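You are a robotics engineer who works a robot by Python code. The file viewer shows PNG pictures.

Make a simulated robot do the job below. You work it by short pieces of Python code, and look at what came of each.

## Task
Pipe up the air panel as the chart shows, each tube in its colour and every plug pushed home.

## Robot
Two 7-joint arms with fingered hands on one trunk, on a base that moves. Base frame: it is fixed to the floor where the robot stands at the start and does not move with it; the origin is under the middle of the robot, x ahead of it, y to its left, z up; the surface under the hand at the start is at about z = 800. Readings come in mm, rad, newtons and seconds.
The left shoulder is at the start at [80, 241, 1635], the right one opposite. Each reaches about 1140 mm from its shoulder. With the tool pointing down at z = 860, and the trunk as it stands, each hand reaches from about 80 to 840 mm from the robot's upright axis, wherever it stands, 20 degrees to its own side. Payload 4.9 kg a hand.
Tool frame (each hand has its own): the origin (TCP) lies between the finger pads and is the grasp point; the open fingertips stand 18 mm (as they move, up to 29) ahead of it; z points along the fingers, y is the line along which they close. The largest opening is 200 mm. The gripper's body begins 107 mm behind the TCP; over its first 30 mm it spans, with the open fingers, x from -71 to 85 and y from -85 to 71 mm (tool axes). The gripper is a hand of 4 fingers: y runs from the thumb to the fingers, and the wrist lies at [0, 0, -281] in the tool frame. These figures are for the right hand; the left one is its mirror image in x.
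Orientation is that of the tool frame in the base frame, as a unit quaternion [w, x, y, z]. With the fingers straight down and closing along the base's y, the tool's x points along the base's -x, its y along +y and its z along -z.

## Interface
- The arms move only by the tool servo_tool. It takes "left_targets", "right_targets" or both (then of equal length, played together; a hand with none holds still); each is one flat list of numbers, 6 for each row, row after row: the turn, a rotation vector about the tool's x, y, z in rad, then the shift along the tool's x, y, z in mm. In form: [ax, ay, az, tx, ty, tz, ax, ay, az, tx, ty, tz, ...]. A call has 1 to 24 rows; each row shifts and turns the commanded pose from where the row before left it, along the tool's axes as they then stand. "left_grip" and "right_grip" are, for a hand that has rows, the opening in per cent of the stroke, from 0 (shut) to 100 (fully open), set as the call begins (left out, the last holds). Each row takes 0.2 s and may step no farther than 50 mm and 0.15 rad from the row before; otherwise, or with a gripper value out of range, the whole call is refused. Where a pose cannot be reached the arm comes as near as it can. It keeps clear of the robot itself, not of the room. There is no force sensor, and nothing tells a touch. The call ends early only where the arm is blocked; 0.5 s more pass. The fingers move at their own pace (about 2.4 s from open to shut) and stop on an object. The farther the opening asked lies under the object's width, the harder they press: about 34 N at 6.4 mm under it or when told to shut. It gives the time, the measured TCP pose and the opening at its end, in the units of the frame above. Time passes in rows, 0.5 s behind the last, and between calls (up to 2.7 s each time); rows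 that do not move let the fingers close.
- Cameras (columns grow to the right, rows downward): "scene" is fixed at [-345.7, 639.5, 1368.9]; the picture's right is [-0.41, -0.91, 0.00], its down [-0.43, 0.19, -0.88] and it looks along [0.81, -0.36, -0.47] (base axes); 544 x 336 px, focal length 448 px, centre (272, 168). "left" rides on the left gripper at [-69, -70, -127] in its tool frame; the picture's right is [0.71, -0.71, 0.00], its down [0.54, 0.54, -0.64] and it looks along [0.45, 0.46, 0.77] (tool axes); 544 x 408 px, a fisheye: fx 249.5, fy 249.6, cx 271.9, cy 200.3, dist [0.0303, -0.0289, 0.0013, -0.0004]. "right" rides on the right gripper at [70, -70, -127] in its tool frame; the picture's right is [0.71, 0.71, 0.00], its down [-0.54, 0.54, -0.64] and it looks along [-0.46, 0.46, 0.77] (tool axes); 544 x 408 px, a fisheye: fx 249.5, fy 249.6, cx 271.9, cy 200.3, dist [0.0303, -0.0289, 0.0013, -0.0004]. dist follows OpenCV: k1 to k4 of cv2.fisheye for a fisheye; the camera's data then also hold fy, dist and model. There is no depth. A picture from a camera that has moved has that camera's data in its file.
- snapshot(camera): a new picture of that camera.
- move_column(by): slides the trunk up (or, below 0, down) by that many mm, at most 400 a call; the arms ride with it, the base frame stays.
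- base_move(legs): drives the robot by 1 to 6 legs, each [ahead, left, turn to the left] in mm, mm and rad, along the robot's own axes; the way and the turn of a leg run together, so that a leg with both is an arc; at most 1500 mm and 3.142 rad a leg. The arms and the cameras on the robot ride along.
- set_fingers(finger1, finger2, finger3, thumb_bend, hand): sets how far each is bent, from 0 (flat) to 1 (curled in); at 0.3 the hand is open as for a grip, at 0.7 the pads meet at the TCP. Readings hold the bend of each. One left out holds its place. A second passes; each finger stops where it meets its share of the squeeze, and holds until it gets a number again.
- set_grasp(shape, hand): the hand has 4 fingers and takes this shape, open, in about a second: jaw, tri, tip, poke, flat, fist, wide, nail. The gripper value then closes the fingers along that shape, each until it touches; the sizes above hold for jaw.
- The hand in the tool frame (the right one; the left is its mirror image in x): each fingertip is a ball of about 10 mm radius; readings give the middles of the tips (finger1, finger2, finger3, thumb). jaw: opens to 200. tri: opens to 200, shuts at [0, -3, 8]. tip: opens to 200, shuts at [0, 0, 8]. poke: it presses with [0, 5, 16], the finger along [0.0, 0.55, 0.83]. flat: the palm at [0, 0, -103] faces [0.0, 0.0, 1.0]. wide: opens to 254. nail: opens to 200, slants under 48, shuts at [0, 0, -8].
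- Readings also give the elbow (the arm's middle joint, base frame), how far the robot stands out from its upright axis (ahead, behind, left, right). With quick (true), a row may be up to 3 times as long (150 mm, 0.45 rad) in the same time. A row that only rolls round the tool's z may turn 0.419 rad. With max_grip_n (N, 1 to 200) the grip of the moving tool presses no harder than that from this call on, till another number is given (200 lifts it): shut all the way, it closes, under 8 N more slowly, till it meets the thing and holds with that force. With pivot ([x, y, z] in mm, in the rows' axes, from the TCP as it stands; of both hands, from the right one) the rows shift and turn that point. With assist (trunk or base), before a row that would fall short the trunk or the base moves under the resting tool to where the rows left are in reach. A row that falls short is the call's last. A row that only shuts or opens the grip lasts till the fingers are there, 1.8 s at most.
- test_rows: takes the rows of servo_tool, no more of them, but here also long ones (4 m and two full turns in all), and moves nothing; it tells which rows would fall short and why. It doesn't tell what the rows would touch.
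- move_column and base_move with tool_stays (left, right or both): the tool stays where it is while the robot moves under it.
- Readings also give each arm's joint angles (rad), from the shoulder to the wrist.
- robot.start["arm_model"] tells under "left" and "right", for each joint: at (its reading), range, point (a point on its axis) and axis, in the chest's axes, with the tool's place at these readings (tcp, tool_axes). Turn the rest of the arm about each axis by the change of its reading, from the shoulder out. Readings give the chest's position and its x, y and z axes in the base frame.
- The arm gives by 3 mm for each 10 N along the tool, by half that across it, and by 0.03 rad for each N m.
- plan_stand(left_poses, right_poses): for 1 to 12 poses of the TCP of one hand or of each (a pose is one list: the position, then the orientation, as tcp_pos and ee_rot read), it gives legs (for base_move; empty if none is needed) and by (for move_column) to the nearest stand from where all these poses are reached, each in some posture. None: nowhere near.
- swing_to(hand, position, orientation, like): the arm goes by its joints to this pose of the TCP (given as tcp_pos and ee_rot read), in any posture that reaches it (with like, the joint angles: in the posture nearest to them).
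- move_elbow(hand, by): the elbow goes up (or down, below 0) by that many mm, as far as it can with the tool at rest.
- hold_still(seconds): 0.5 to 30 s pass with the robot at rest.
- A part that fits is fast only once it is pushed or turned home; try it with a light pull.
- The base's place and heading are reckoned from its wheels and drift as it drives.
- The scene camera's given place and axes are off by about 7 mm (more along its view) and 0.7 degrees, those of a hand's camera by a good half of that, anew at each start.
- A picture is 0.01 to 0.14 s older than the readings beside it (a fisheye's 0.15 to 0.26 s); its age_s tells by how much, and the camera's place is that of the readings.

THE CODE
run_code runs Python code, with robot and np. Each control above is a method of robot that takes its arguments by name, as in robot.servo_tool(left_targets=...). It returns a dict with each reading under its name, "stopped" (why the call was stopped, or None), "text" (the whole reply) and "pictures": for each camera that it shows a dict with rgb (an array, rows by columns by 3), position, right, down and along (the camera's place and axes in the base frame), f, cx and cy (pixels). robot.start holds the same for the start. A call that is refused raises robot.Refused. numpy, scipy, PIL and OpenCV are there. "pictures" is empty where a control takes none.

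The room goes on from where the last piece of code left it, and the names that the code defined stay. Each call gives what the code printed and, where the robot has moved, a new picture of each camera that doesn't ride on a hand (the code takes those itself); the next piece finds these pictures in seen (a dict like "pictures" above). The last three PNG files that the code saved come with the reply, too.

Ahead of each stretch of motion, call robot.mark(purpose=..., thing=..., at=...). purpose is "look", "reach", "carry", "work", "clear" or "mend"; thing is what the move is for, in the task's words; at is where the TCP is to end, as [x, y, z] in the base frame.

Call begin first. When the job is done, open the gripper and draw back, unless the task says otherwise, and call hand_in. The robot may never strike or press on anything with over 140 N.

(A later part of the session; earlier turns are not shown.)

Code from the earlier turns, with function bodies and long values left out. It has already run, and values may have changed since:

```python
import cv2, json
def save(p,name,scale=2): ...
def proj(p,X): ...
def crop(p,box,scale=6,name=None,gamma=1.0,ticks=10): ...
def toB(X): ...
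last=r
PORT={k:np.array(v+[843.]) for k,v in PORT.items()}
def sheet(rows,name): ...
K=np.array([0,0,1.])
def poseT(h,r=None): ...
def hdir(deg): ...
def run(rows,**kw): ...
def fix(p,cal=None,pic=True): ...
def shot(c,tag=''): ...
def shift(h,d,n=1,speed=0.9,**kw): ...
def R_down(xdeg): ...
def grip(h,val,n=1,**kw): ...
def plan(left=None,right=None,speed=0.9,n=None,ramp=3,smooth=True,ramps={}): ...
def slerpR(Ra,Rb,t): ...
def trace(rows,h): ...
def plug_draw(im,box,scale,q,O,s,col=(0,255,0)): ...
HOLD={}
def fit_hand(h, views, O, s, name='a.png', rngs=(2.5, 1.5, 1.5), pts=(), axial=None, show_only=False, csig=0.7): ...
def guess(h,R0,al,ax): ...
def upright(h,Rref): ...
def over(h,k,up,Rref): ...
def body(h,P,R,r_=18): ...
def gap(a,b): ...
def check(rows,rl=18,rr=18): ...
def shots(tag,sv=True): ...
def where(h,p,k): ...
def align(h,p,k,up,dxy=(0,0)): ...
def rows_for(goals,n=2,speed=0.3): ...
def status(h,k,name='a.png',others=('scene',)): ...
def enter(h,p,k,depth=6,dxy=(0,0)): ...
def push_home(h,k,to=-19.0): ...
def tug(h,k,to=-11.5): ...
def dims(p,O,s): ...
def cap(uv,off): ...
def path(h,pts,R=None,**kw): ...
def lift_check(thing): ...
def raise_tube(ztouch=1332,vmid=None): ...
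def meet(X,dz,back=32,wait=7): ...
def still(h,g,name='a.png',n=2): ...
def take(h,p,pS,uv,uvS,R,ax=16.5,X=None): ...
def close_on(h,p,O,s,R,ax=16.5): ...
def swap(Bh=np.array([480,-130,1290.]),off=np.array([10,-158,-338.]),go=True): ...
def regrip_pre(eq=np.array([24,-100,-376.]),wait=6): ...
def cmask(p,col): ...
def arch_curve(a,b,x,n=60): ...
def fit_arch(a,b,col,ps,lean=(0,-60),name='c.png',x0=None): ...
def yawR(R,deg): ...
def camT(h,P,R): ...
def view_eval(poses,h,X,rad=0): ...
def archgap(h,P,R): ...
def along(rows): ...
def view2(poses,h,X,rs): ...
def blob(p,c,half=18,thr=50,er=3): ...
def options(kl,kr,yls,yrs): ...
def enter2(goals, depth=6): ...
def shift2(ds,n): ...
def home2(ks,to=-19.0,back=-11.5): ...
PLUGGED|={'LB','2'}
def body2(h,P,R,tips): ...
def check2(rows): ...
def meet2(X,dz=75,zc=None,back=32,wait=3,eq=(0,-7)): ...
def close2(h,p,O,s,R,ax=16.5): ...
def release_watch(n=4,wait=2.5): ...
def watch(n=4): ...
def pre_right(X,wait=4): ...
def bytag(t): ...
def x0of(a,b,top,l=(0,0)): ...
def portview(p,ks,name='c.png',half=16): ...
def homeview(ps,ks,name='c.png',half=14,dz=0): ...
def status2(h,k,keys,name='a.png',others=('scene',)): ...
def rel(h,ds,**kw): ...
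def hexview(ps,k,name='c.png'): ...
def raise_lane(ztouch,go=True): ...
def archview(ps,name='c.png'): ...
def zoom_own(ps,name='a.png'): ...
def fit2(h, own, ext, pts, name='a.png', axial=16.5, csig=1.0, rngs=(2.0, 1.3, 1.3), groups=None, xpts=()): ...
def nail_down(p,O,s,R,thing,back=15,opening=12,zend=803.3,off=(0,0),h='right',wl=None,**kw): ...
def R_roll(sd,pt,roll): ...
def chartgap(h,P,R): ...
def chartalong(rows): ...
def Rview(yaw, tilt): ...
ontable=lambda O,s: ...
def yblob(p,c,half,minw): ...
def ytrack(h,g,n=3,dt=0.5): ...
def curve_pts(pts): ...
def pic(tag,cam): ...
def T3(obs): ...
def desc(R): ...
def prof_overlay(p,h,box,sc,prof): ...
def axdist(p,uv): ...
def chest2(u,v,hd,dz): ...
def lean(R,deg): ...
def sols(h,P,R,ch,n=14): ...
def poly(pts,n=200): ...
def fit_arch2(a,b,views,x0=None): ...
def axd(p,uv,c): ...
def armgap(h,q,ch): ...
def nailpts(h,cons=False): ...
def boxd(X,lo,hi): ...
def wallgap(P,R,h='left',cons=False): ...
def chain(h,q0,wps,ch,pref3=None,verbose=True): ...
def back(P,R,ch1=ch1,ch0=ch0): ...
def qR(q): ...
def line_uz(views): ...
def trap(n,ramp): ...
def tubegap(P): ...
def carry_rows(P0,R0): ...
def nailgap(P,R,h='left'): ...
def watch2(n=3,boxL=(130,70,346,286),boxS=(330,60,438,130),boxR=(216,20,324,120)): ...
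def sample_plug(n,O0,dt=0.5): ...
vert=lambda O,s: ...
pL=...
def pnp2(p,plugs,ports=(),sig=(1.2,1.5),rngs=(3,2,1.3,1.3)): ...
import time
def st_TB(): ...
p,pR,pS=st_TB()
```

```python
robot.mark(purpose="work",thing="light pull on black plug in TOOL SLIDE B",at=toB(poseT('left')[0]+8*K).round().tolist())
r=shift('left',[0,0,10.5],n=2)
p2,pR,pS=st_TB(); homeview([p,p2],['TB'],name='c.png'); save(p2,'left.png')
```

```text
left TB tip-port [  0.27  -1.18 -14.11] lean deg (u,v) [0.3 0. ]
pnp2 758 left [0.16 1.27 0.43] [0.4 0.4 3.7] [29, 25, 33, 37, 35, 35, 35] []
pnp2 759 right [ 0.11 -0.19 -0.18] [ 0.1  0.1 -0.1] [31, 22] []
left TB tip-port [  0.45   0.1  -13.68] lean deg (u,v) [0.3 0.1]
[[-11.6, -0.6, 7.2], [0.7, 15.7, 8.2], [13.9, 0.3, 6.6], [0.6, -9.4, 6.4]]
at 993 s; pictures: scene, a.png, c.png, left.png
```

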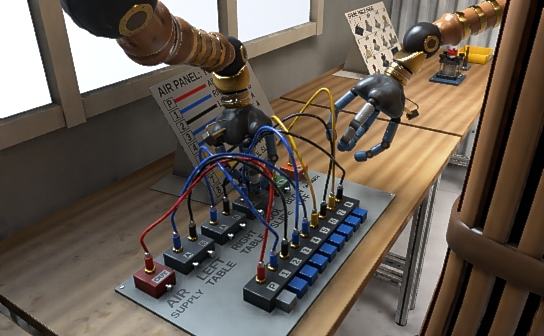

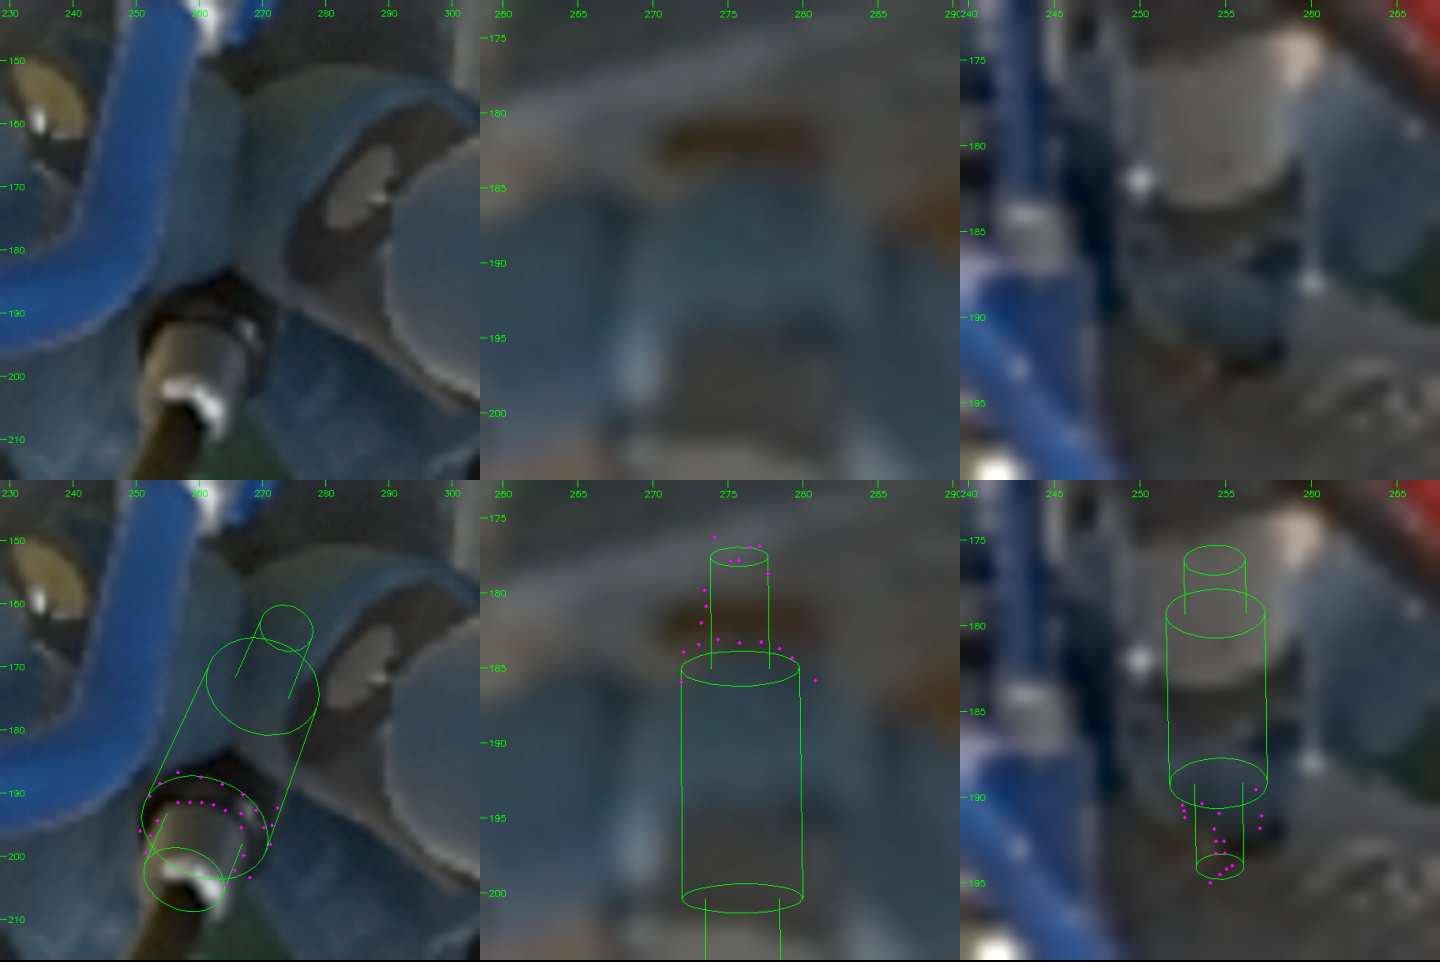

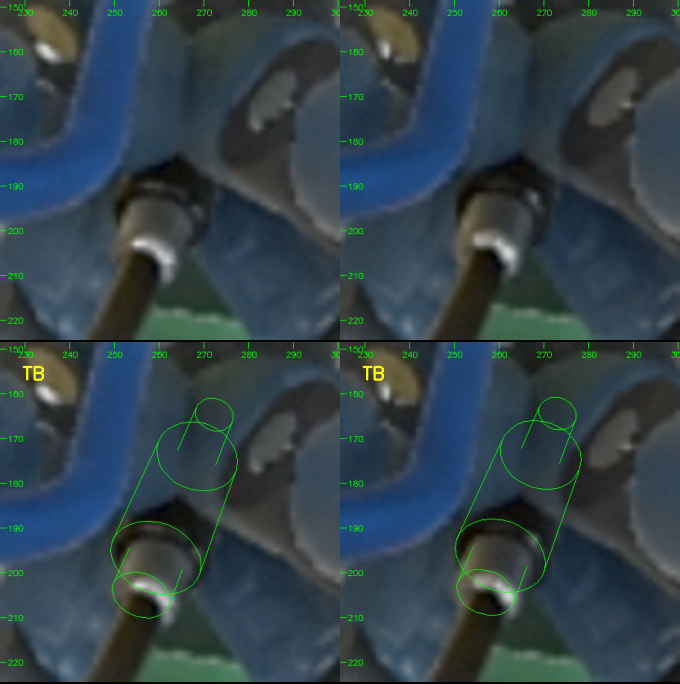

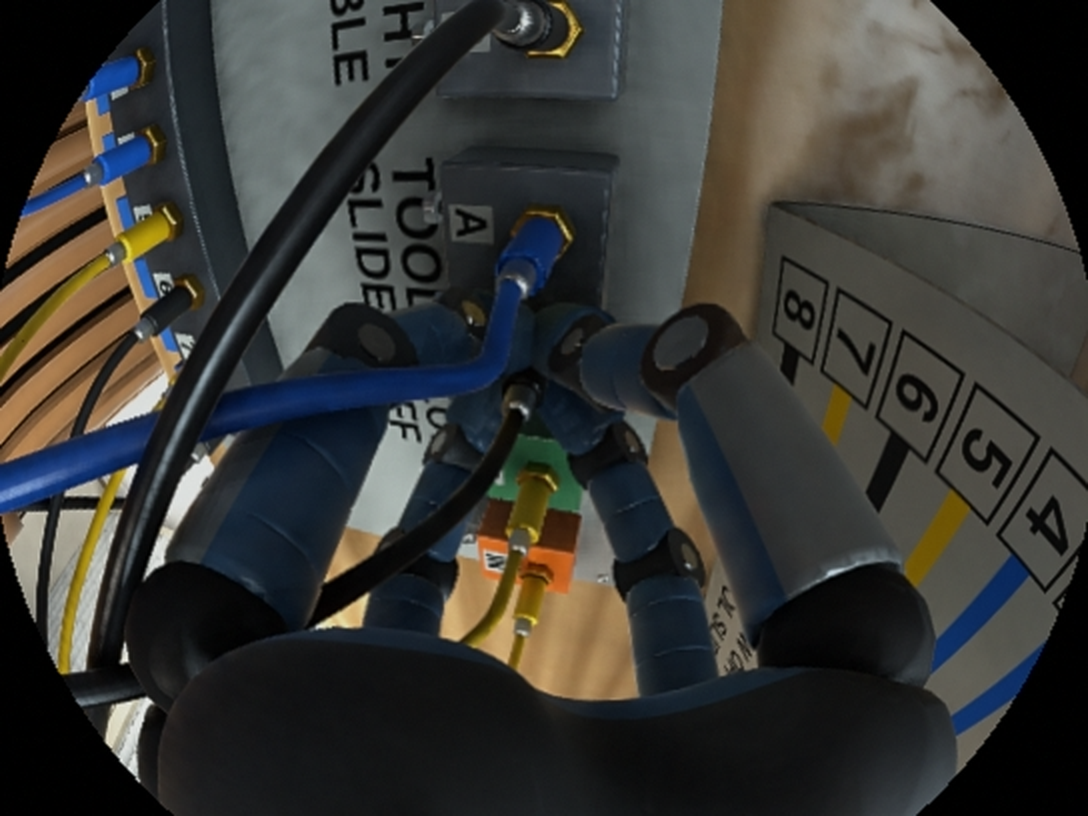

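```python
PLUGGED.add('TB')
P,R=poseT('left'); d=hdir(5); R2=slerpR(R,yawR(R_down(45),-88),0.6)
wl=[(P+K*32+d*2,R),(P+K*90+d*24,R),(P+K*160+d*52,slerpR(R,R2,0.5)),(P+K*250+d*66,R2)]
rows=plan(left=wl,speed=0.65); chartalong(rows); along(rows)
robot.mark(purpose="clear",thing="black tube 8 to TOOL SLIDE B",at=toB(wl[-1][0]).round().tolist())
grip('left',21)
rows=plan(left=wl,speed=0.65); r=run(rows); print(r['stopped'],poseT('left')[0].round(1),wl[-1][0].round(1))
pL,pR,pS=shots('off TB')
```

```text
left chart gap [78, 93, 98, 108, 127, 137]
left arch gap [3, 8, 38, 77, 110, 127]
None [ 634.5   20.7 1117.7] [ 634.8   19.7 1116.9]
at 997 s; pictures: scene, left.png, right.png, scene.png
```

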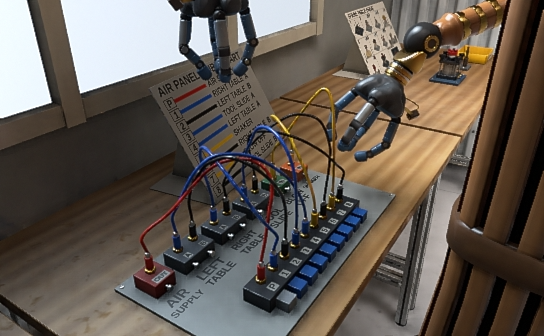

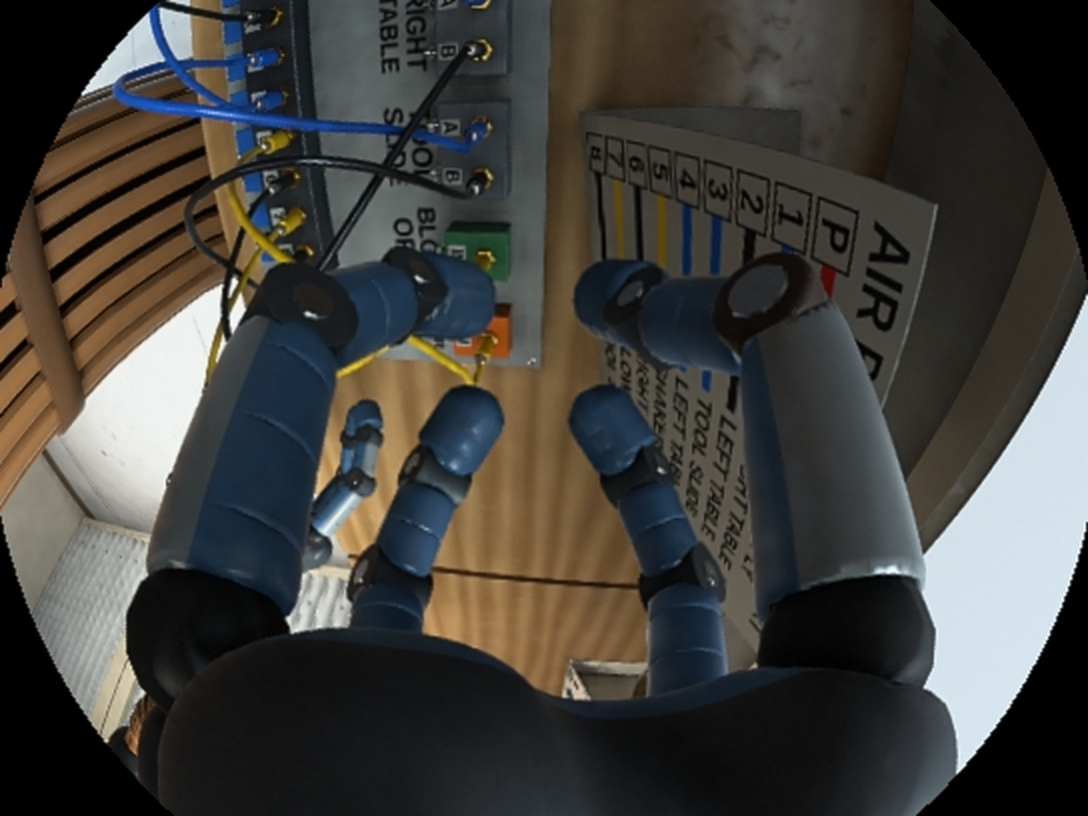

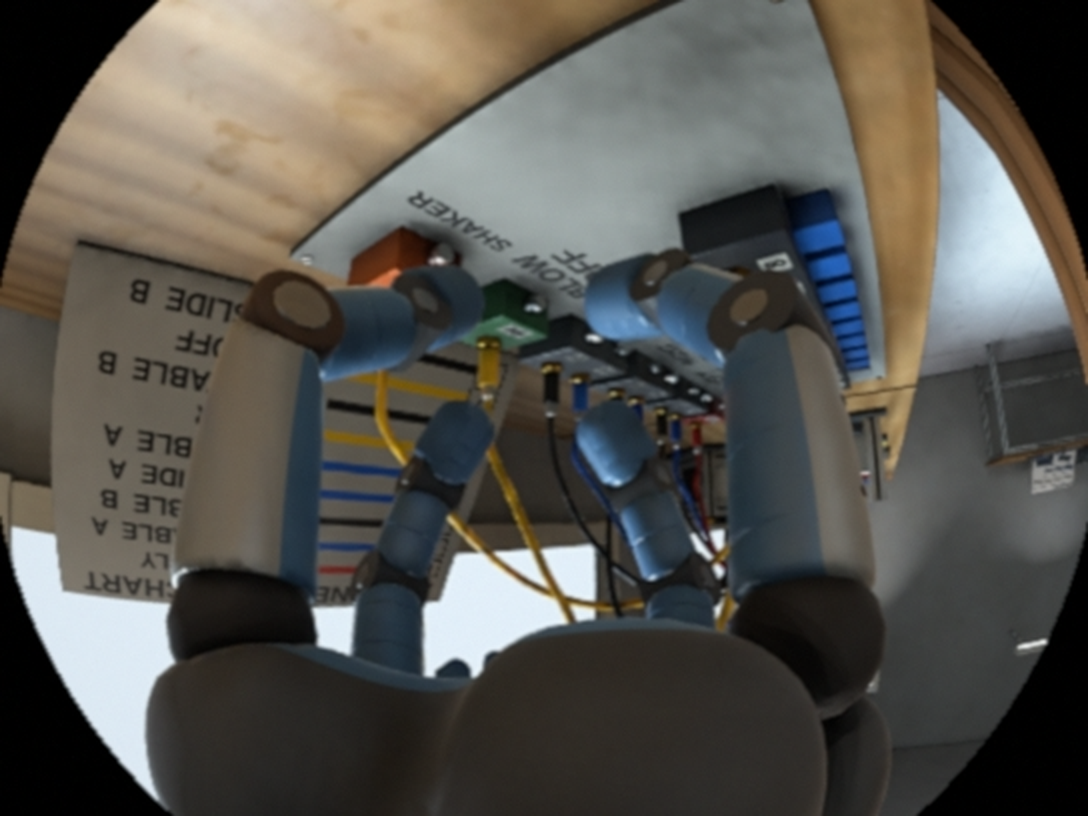

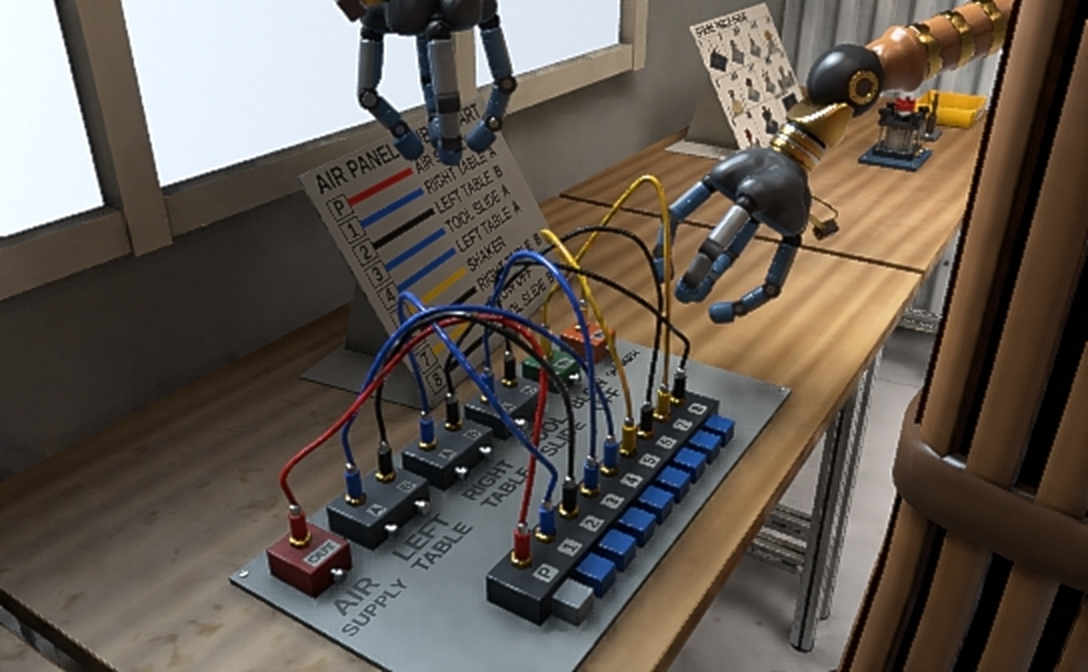

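```python
def homesheet(items,name,n=6):
    ims=[]
    for p,k in items:
        q=fix(p); c=proj(q,toB(PORT[k]+K*16)); D=np.linalg.norm(toB(PORT[k])-q['position']); hf=int(np.clip(q['f']*27/D,13,40)); sc=400//(2*hf)+1
        box=(int(c[0])-hf,int(c[1])-hf,int(c[0])+hf,int(c[1])+hf); raw=crop(p,box,sc,None,0.65,ticks=0); im=raw.copy(); plug_draw(im,box,sc,q,toB(PORT[k]),-K); cv2.putText(im,k,(20,40),0,0.9,(255,255,0),2)
        ims.append(np.vstack([cv2.resize(a,(300,300),interpolation=cv2.INTER_AREA) for a in(raw,im)]))
    sheet([ims[i:i+n] for i in range(0,len(ims),n)],name)
pnp2(pR,['BO','TA'])
homesheet([(pS,k) for k in ['P','1','2','3','4','5','6','7','8']],'a.png',5)
homesheet([(pS,k) for k in ['AS','LA','LB','RA','RB','TA','TB']]+[(pR,'TB'),(pR,'BO'),(pS,'SH')],'b.png',5)
```

```text
pnp2 762 right [-0.72  0.09 -1.08] [-0.4  0.   0.3] [34, 32] []
at 997 s; pictures: a.png, b.png
```

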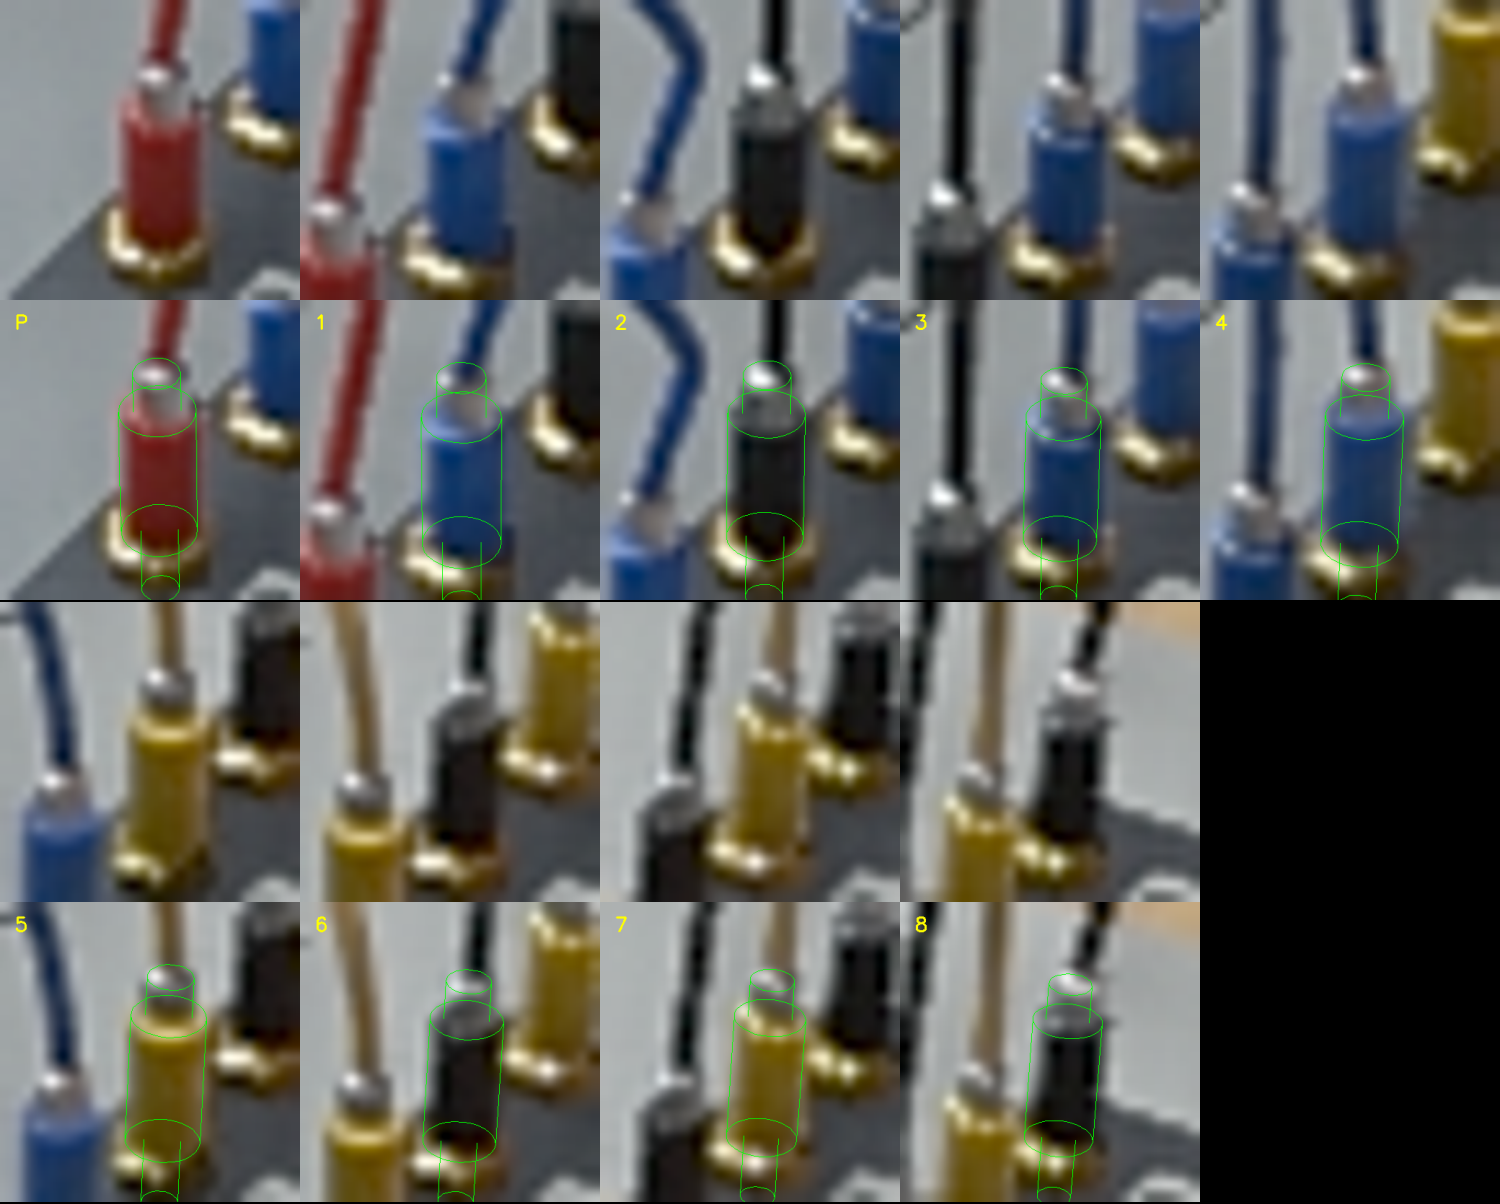

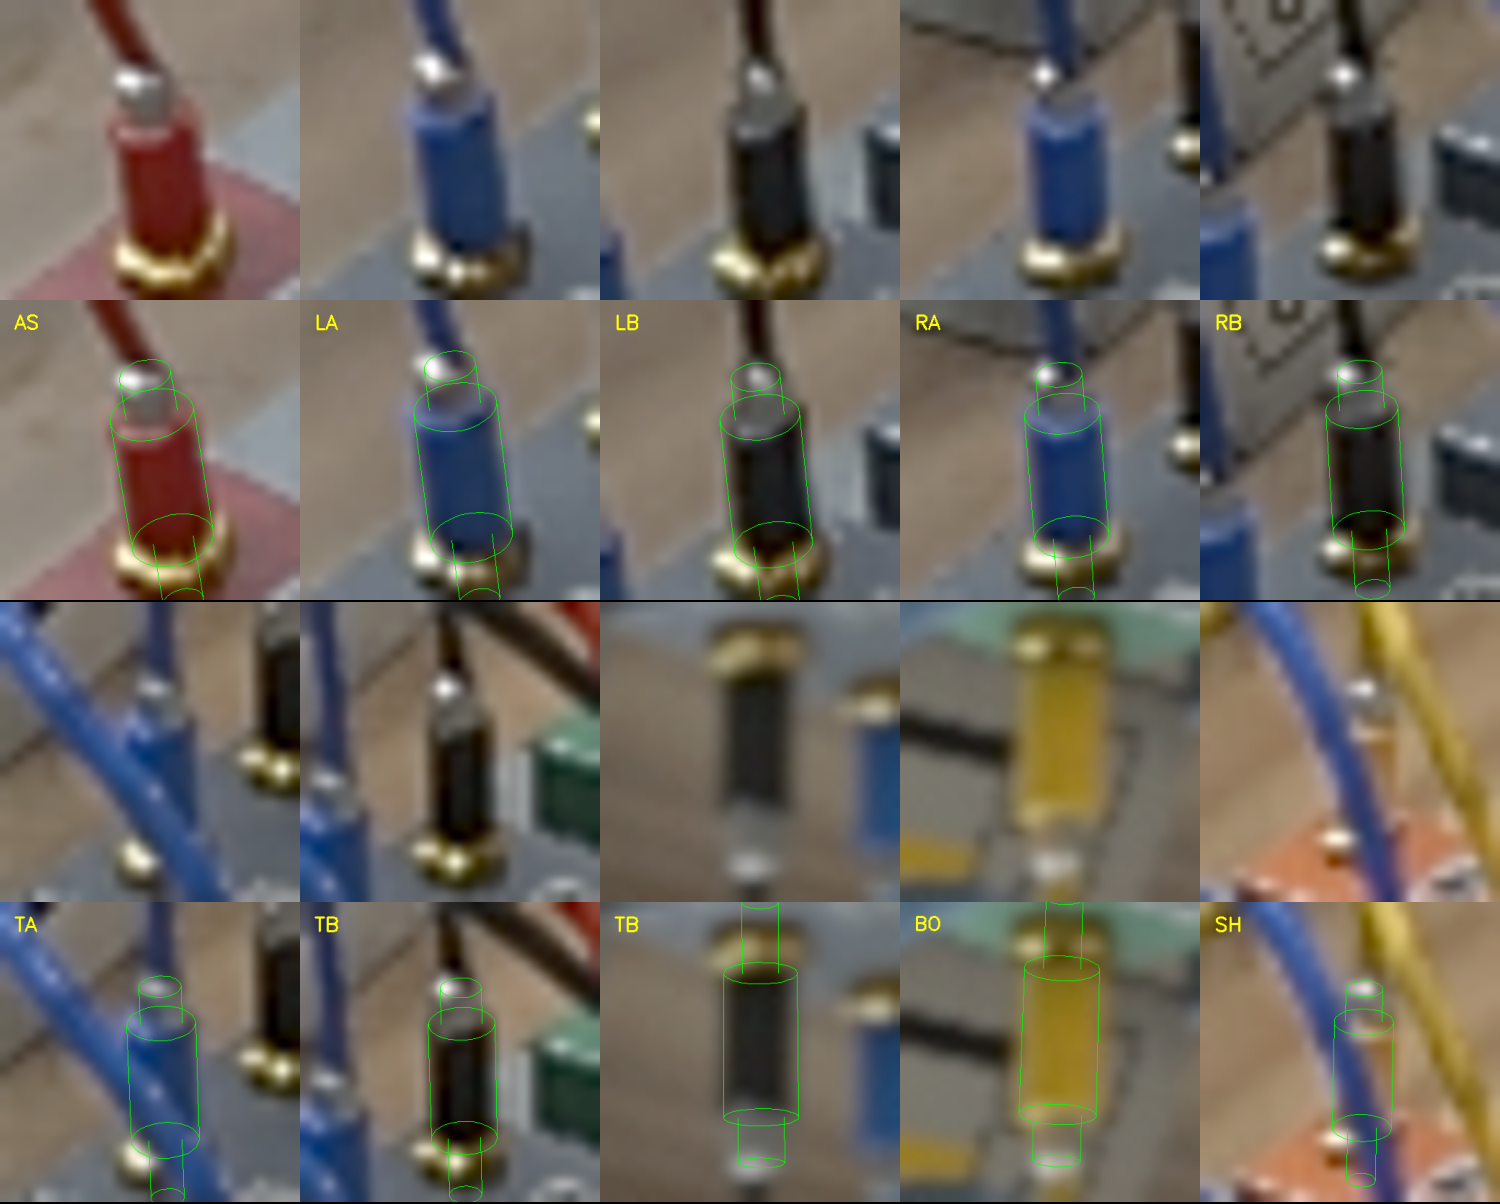

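```python
PL,RL0=poseT('left'); PR,RR0=poseT('right')
wl=[(np.array([640,60,1260.]),RL0)]; wr=[(np.array([400,-340,1075.]),slerpR(RR0,Rview(-30,20),1.0))]
rows=plan(left=wl,right=wr,speed=0.7); check(rows,70,70); along(rows); chartalong(rows)
t_=robot.test_rows(**{h+'_targets':[float(x) for x in v.ravel()] for h,v in rows.items()})['text']; print(len(rows['left']),t_[:160])
if 'every row is in reach' in t_:
    robot.mark(purpose="clear",thing="the finished air panel",at=toB(wr[-1][0]).round().tolist())
    r=run(rows,left_grip=60,right_grip=60); print(r['stopped'],last['left_gripper_width'],last['right_gripper_width'])
    pL,pR,pS=shots('final'); save(pS,'scene.png',3)
```

```text
dist [350, 377, 418, 462, 496] gap [203, 232, 273, 315, 346]
left arch gap [131, 152, 179, 207, 226]
right arch gap [102, 129, 158, 193, 224]
left chart gap [139, 152, 174, 201, 221]
right chart gap [257, 280, 311, 342, 364]
10 every row is in reach
left fingertips at the last pose, as now bent (base frame): [[476.0, 400.0, 1252.0], [501.0, 364.0, 1253.0], [537.0, 389.0, 1249.0], [512.
None 119.0 119.5
at 999 s; pictures: scene, left.png, right.png, scene.png
```

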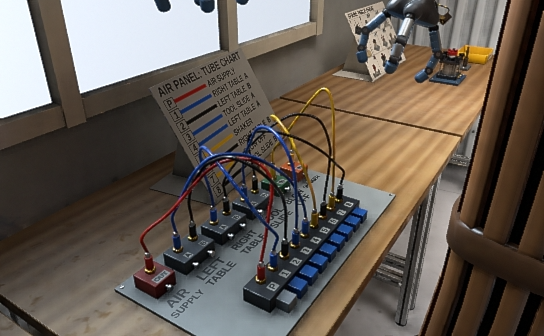

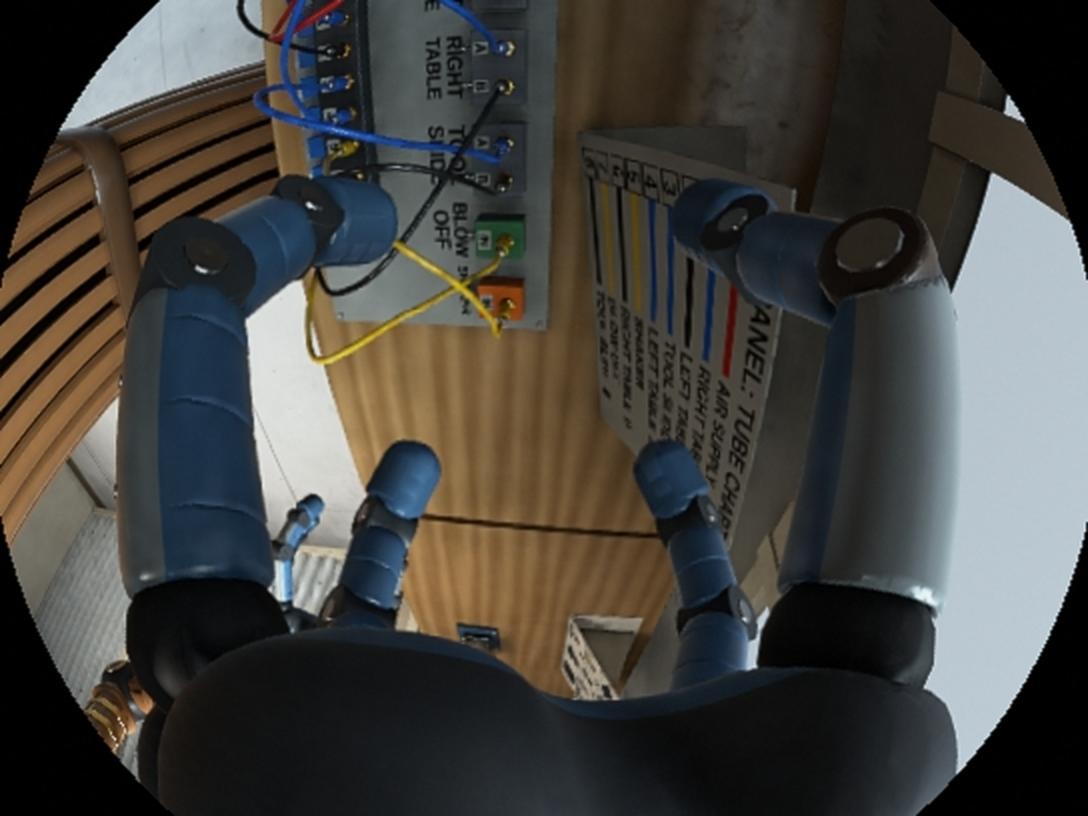

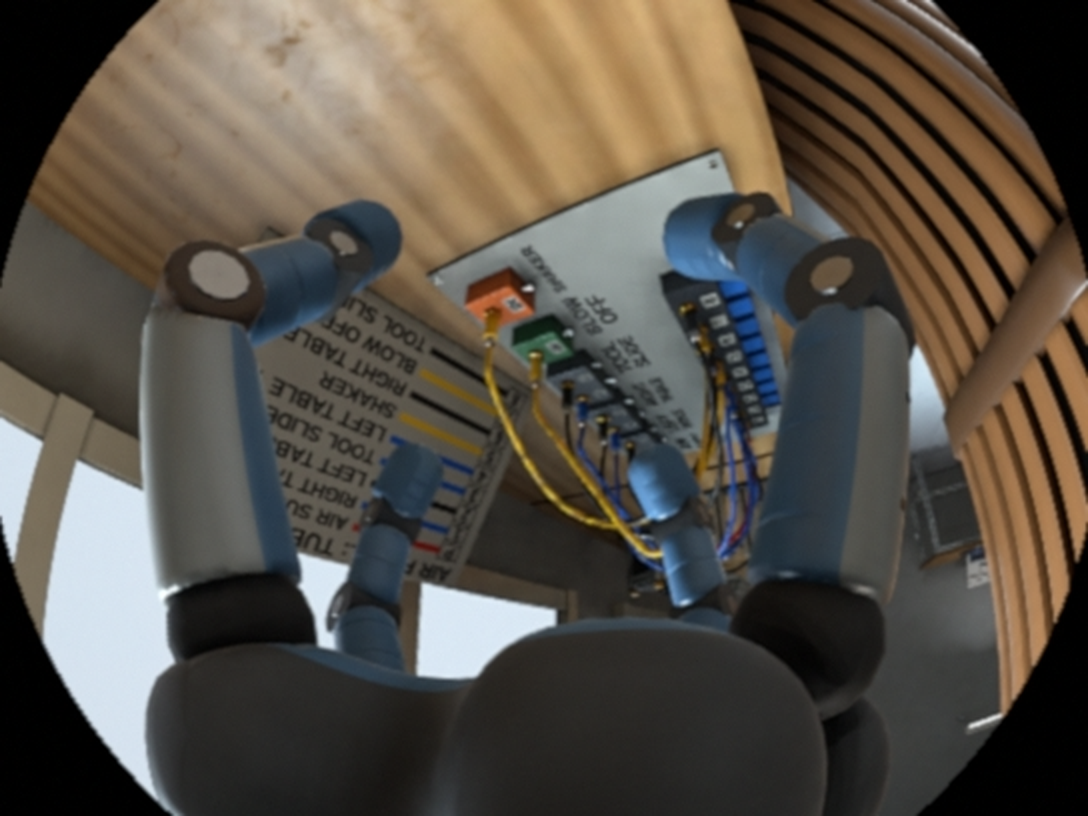

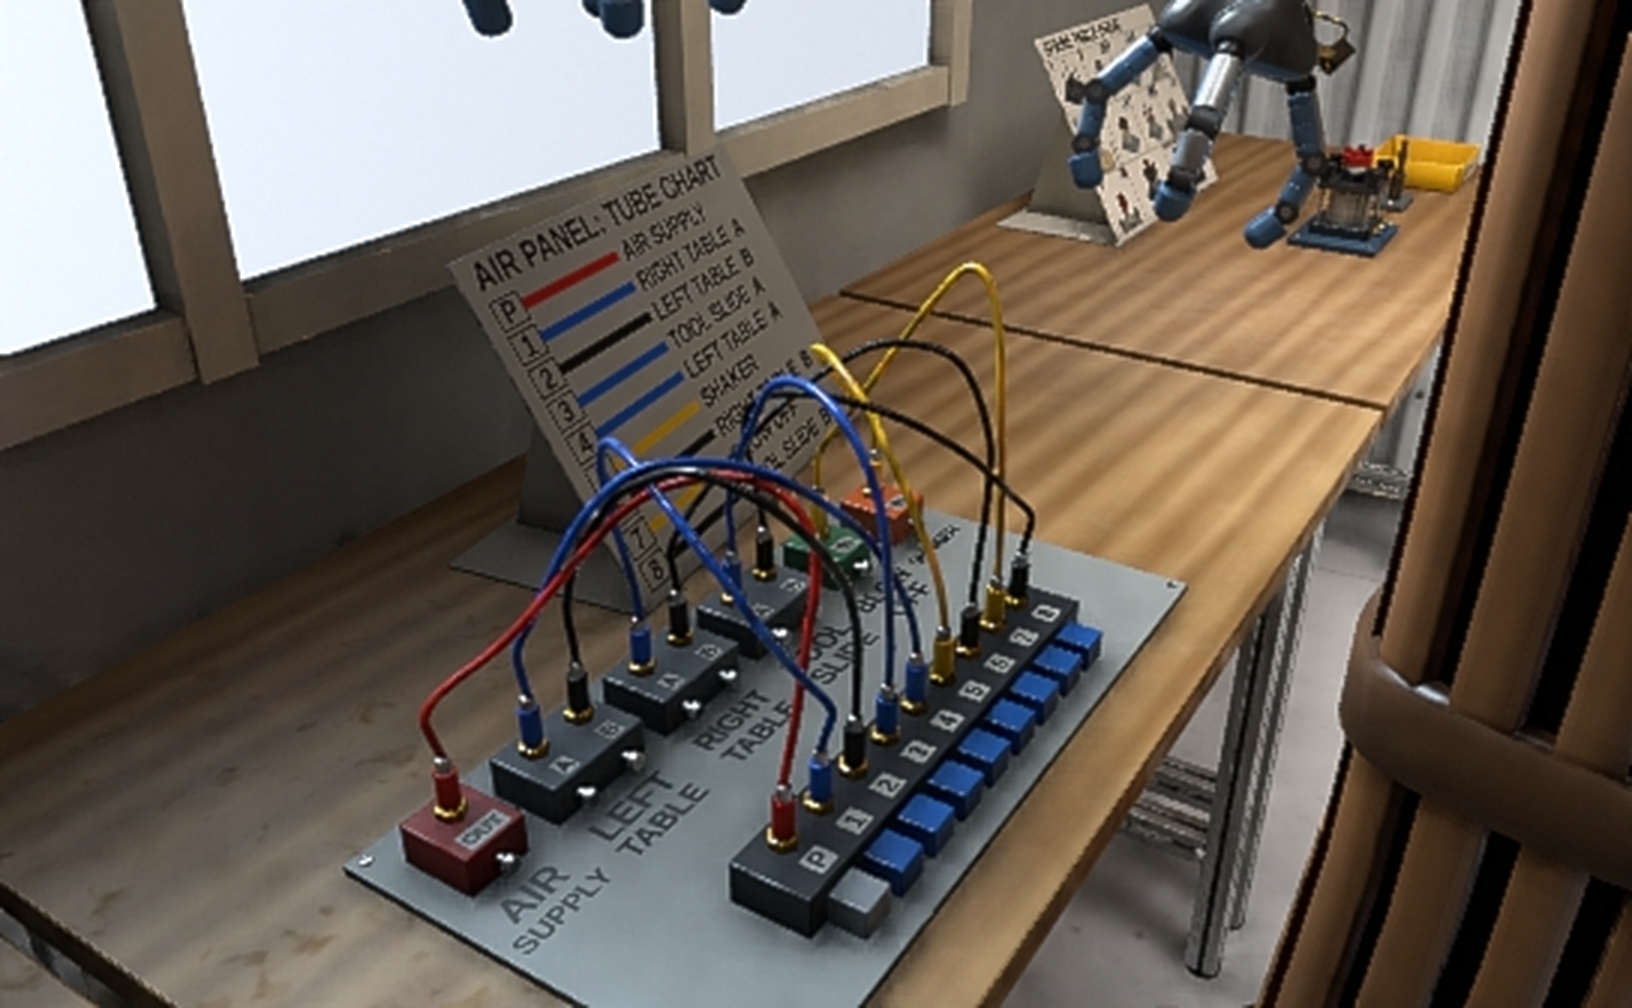

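Request:
hand_in()

```text
Handed in.
```

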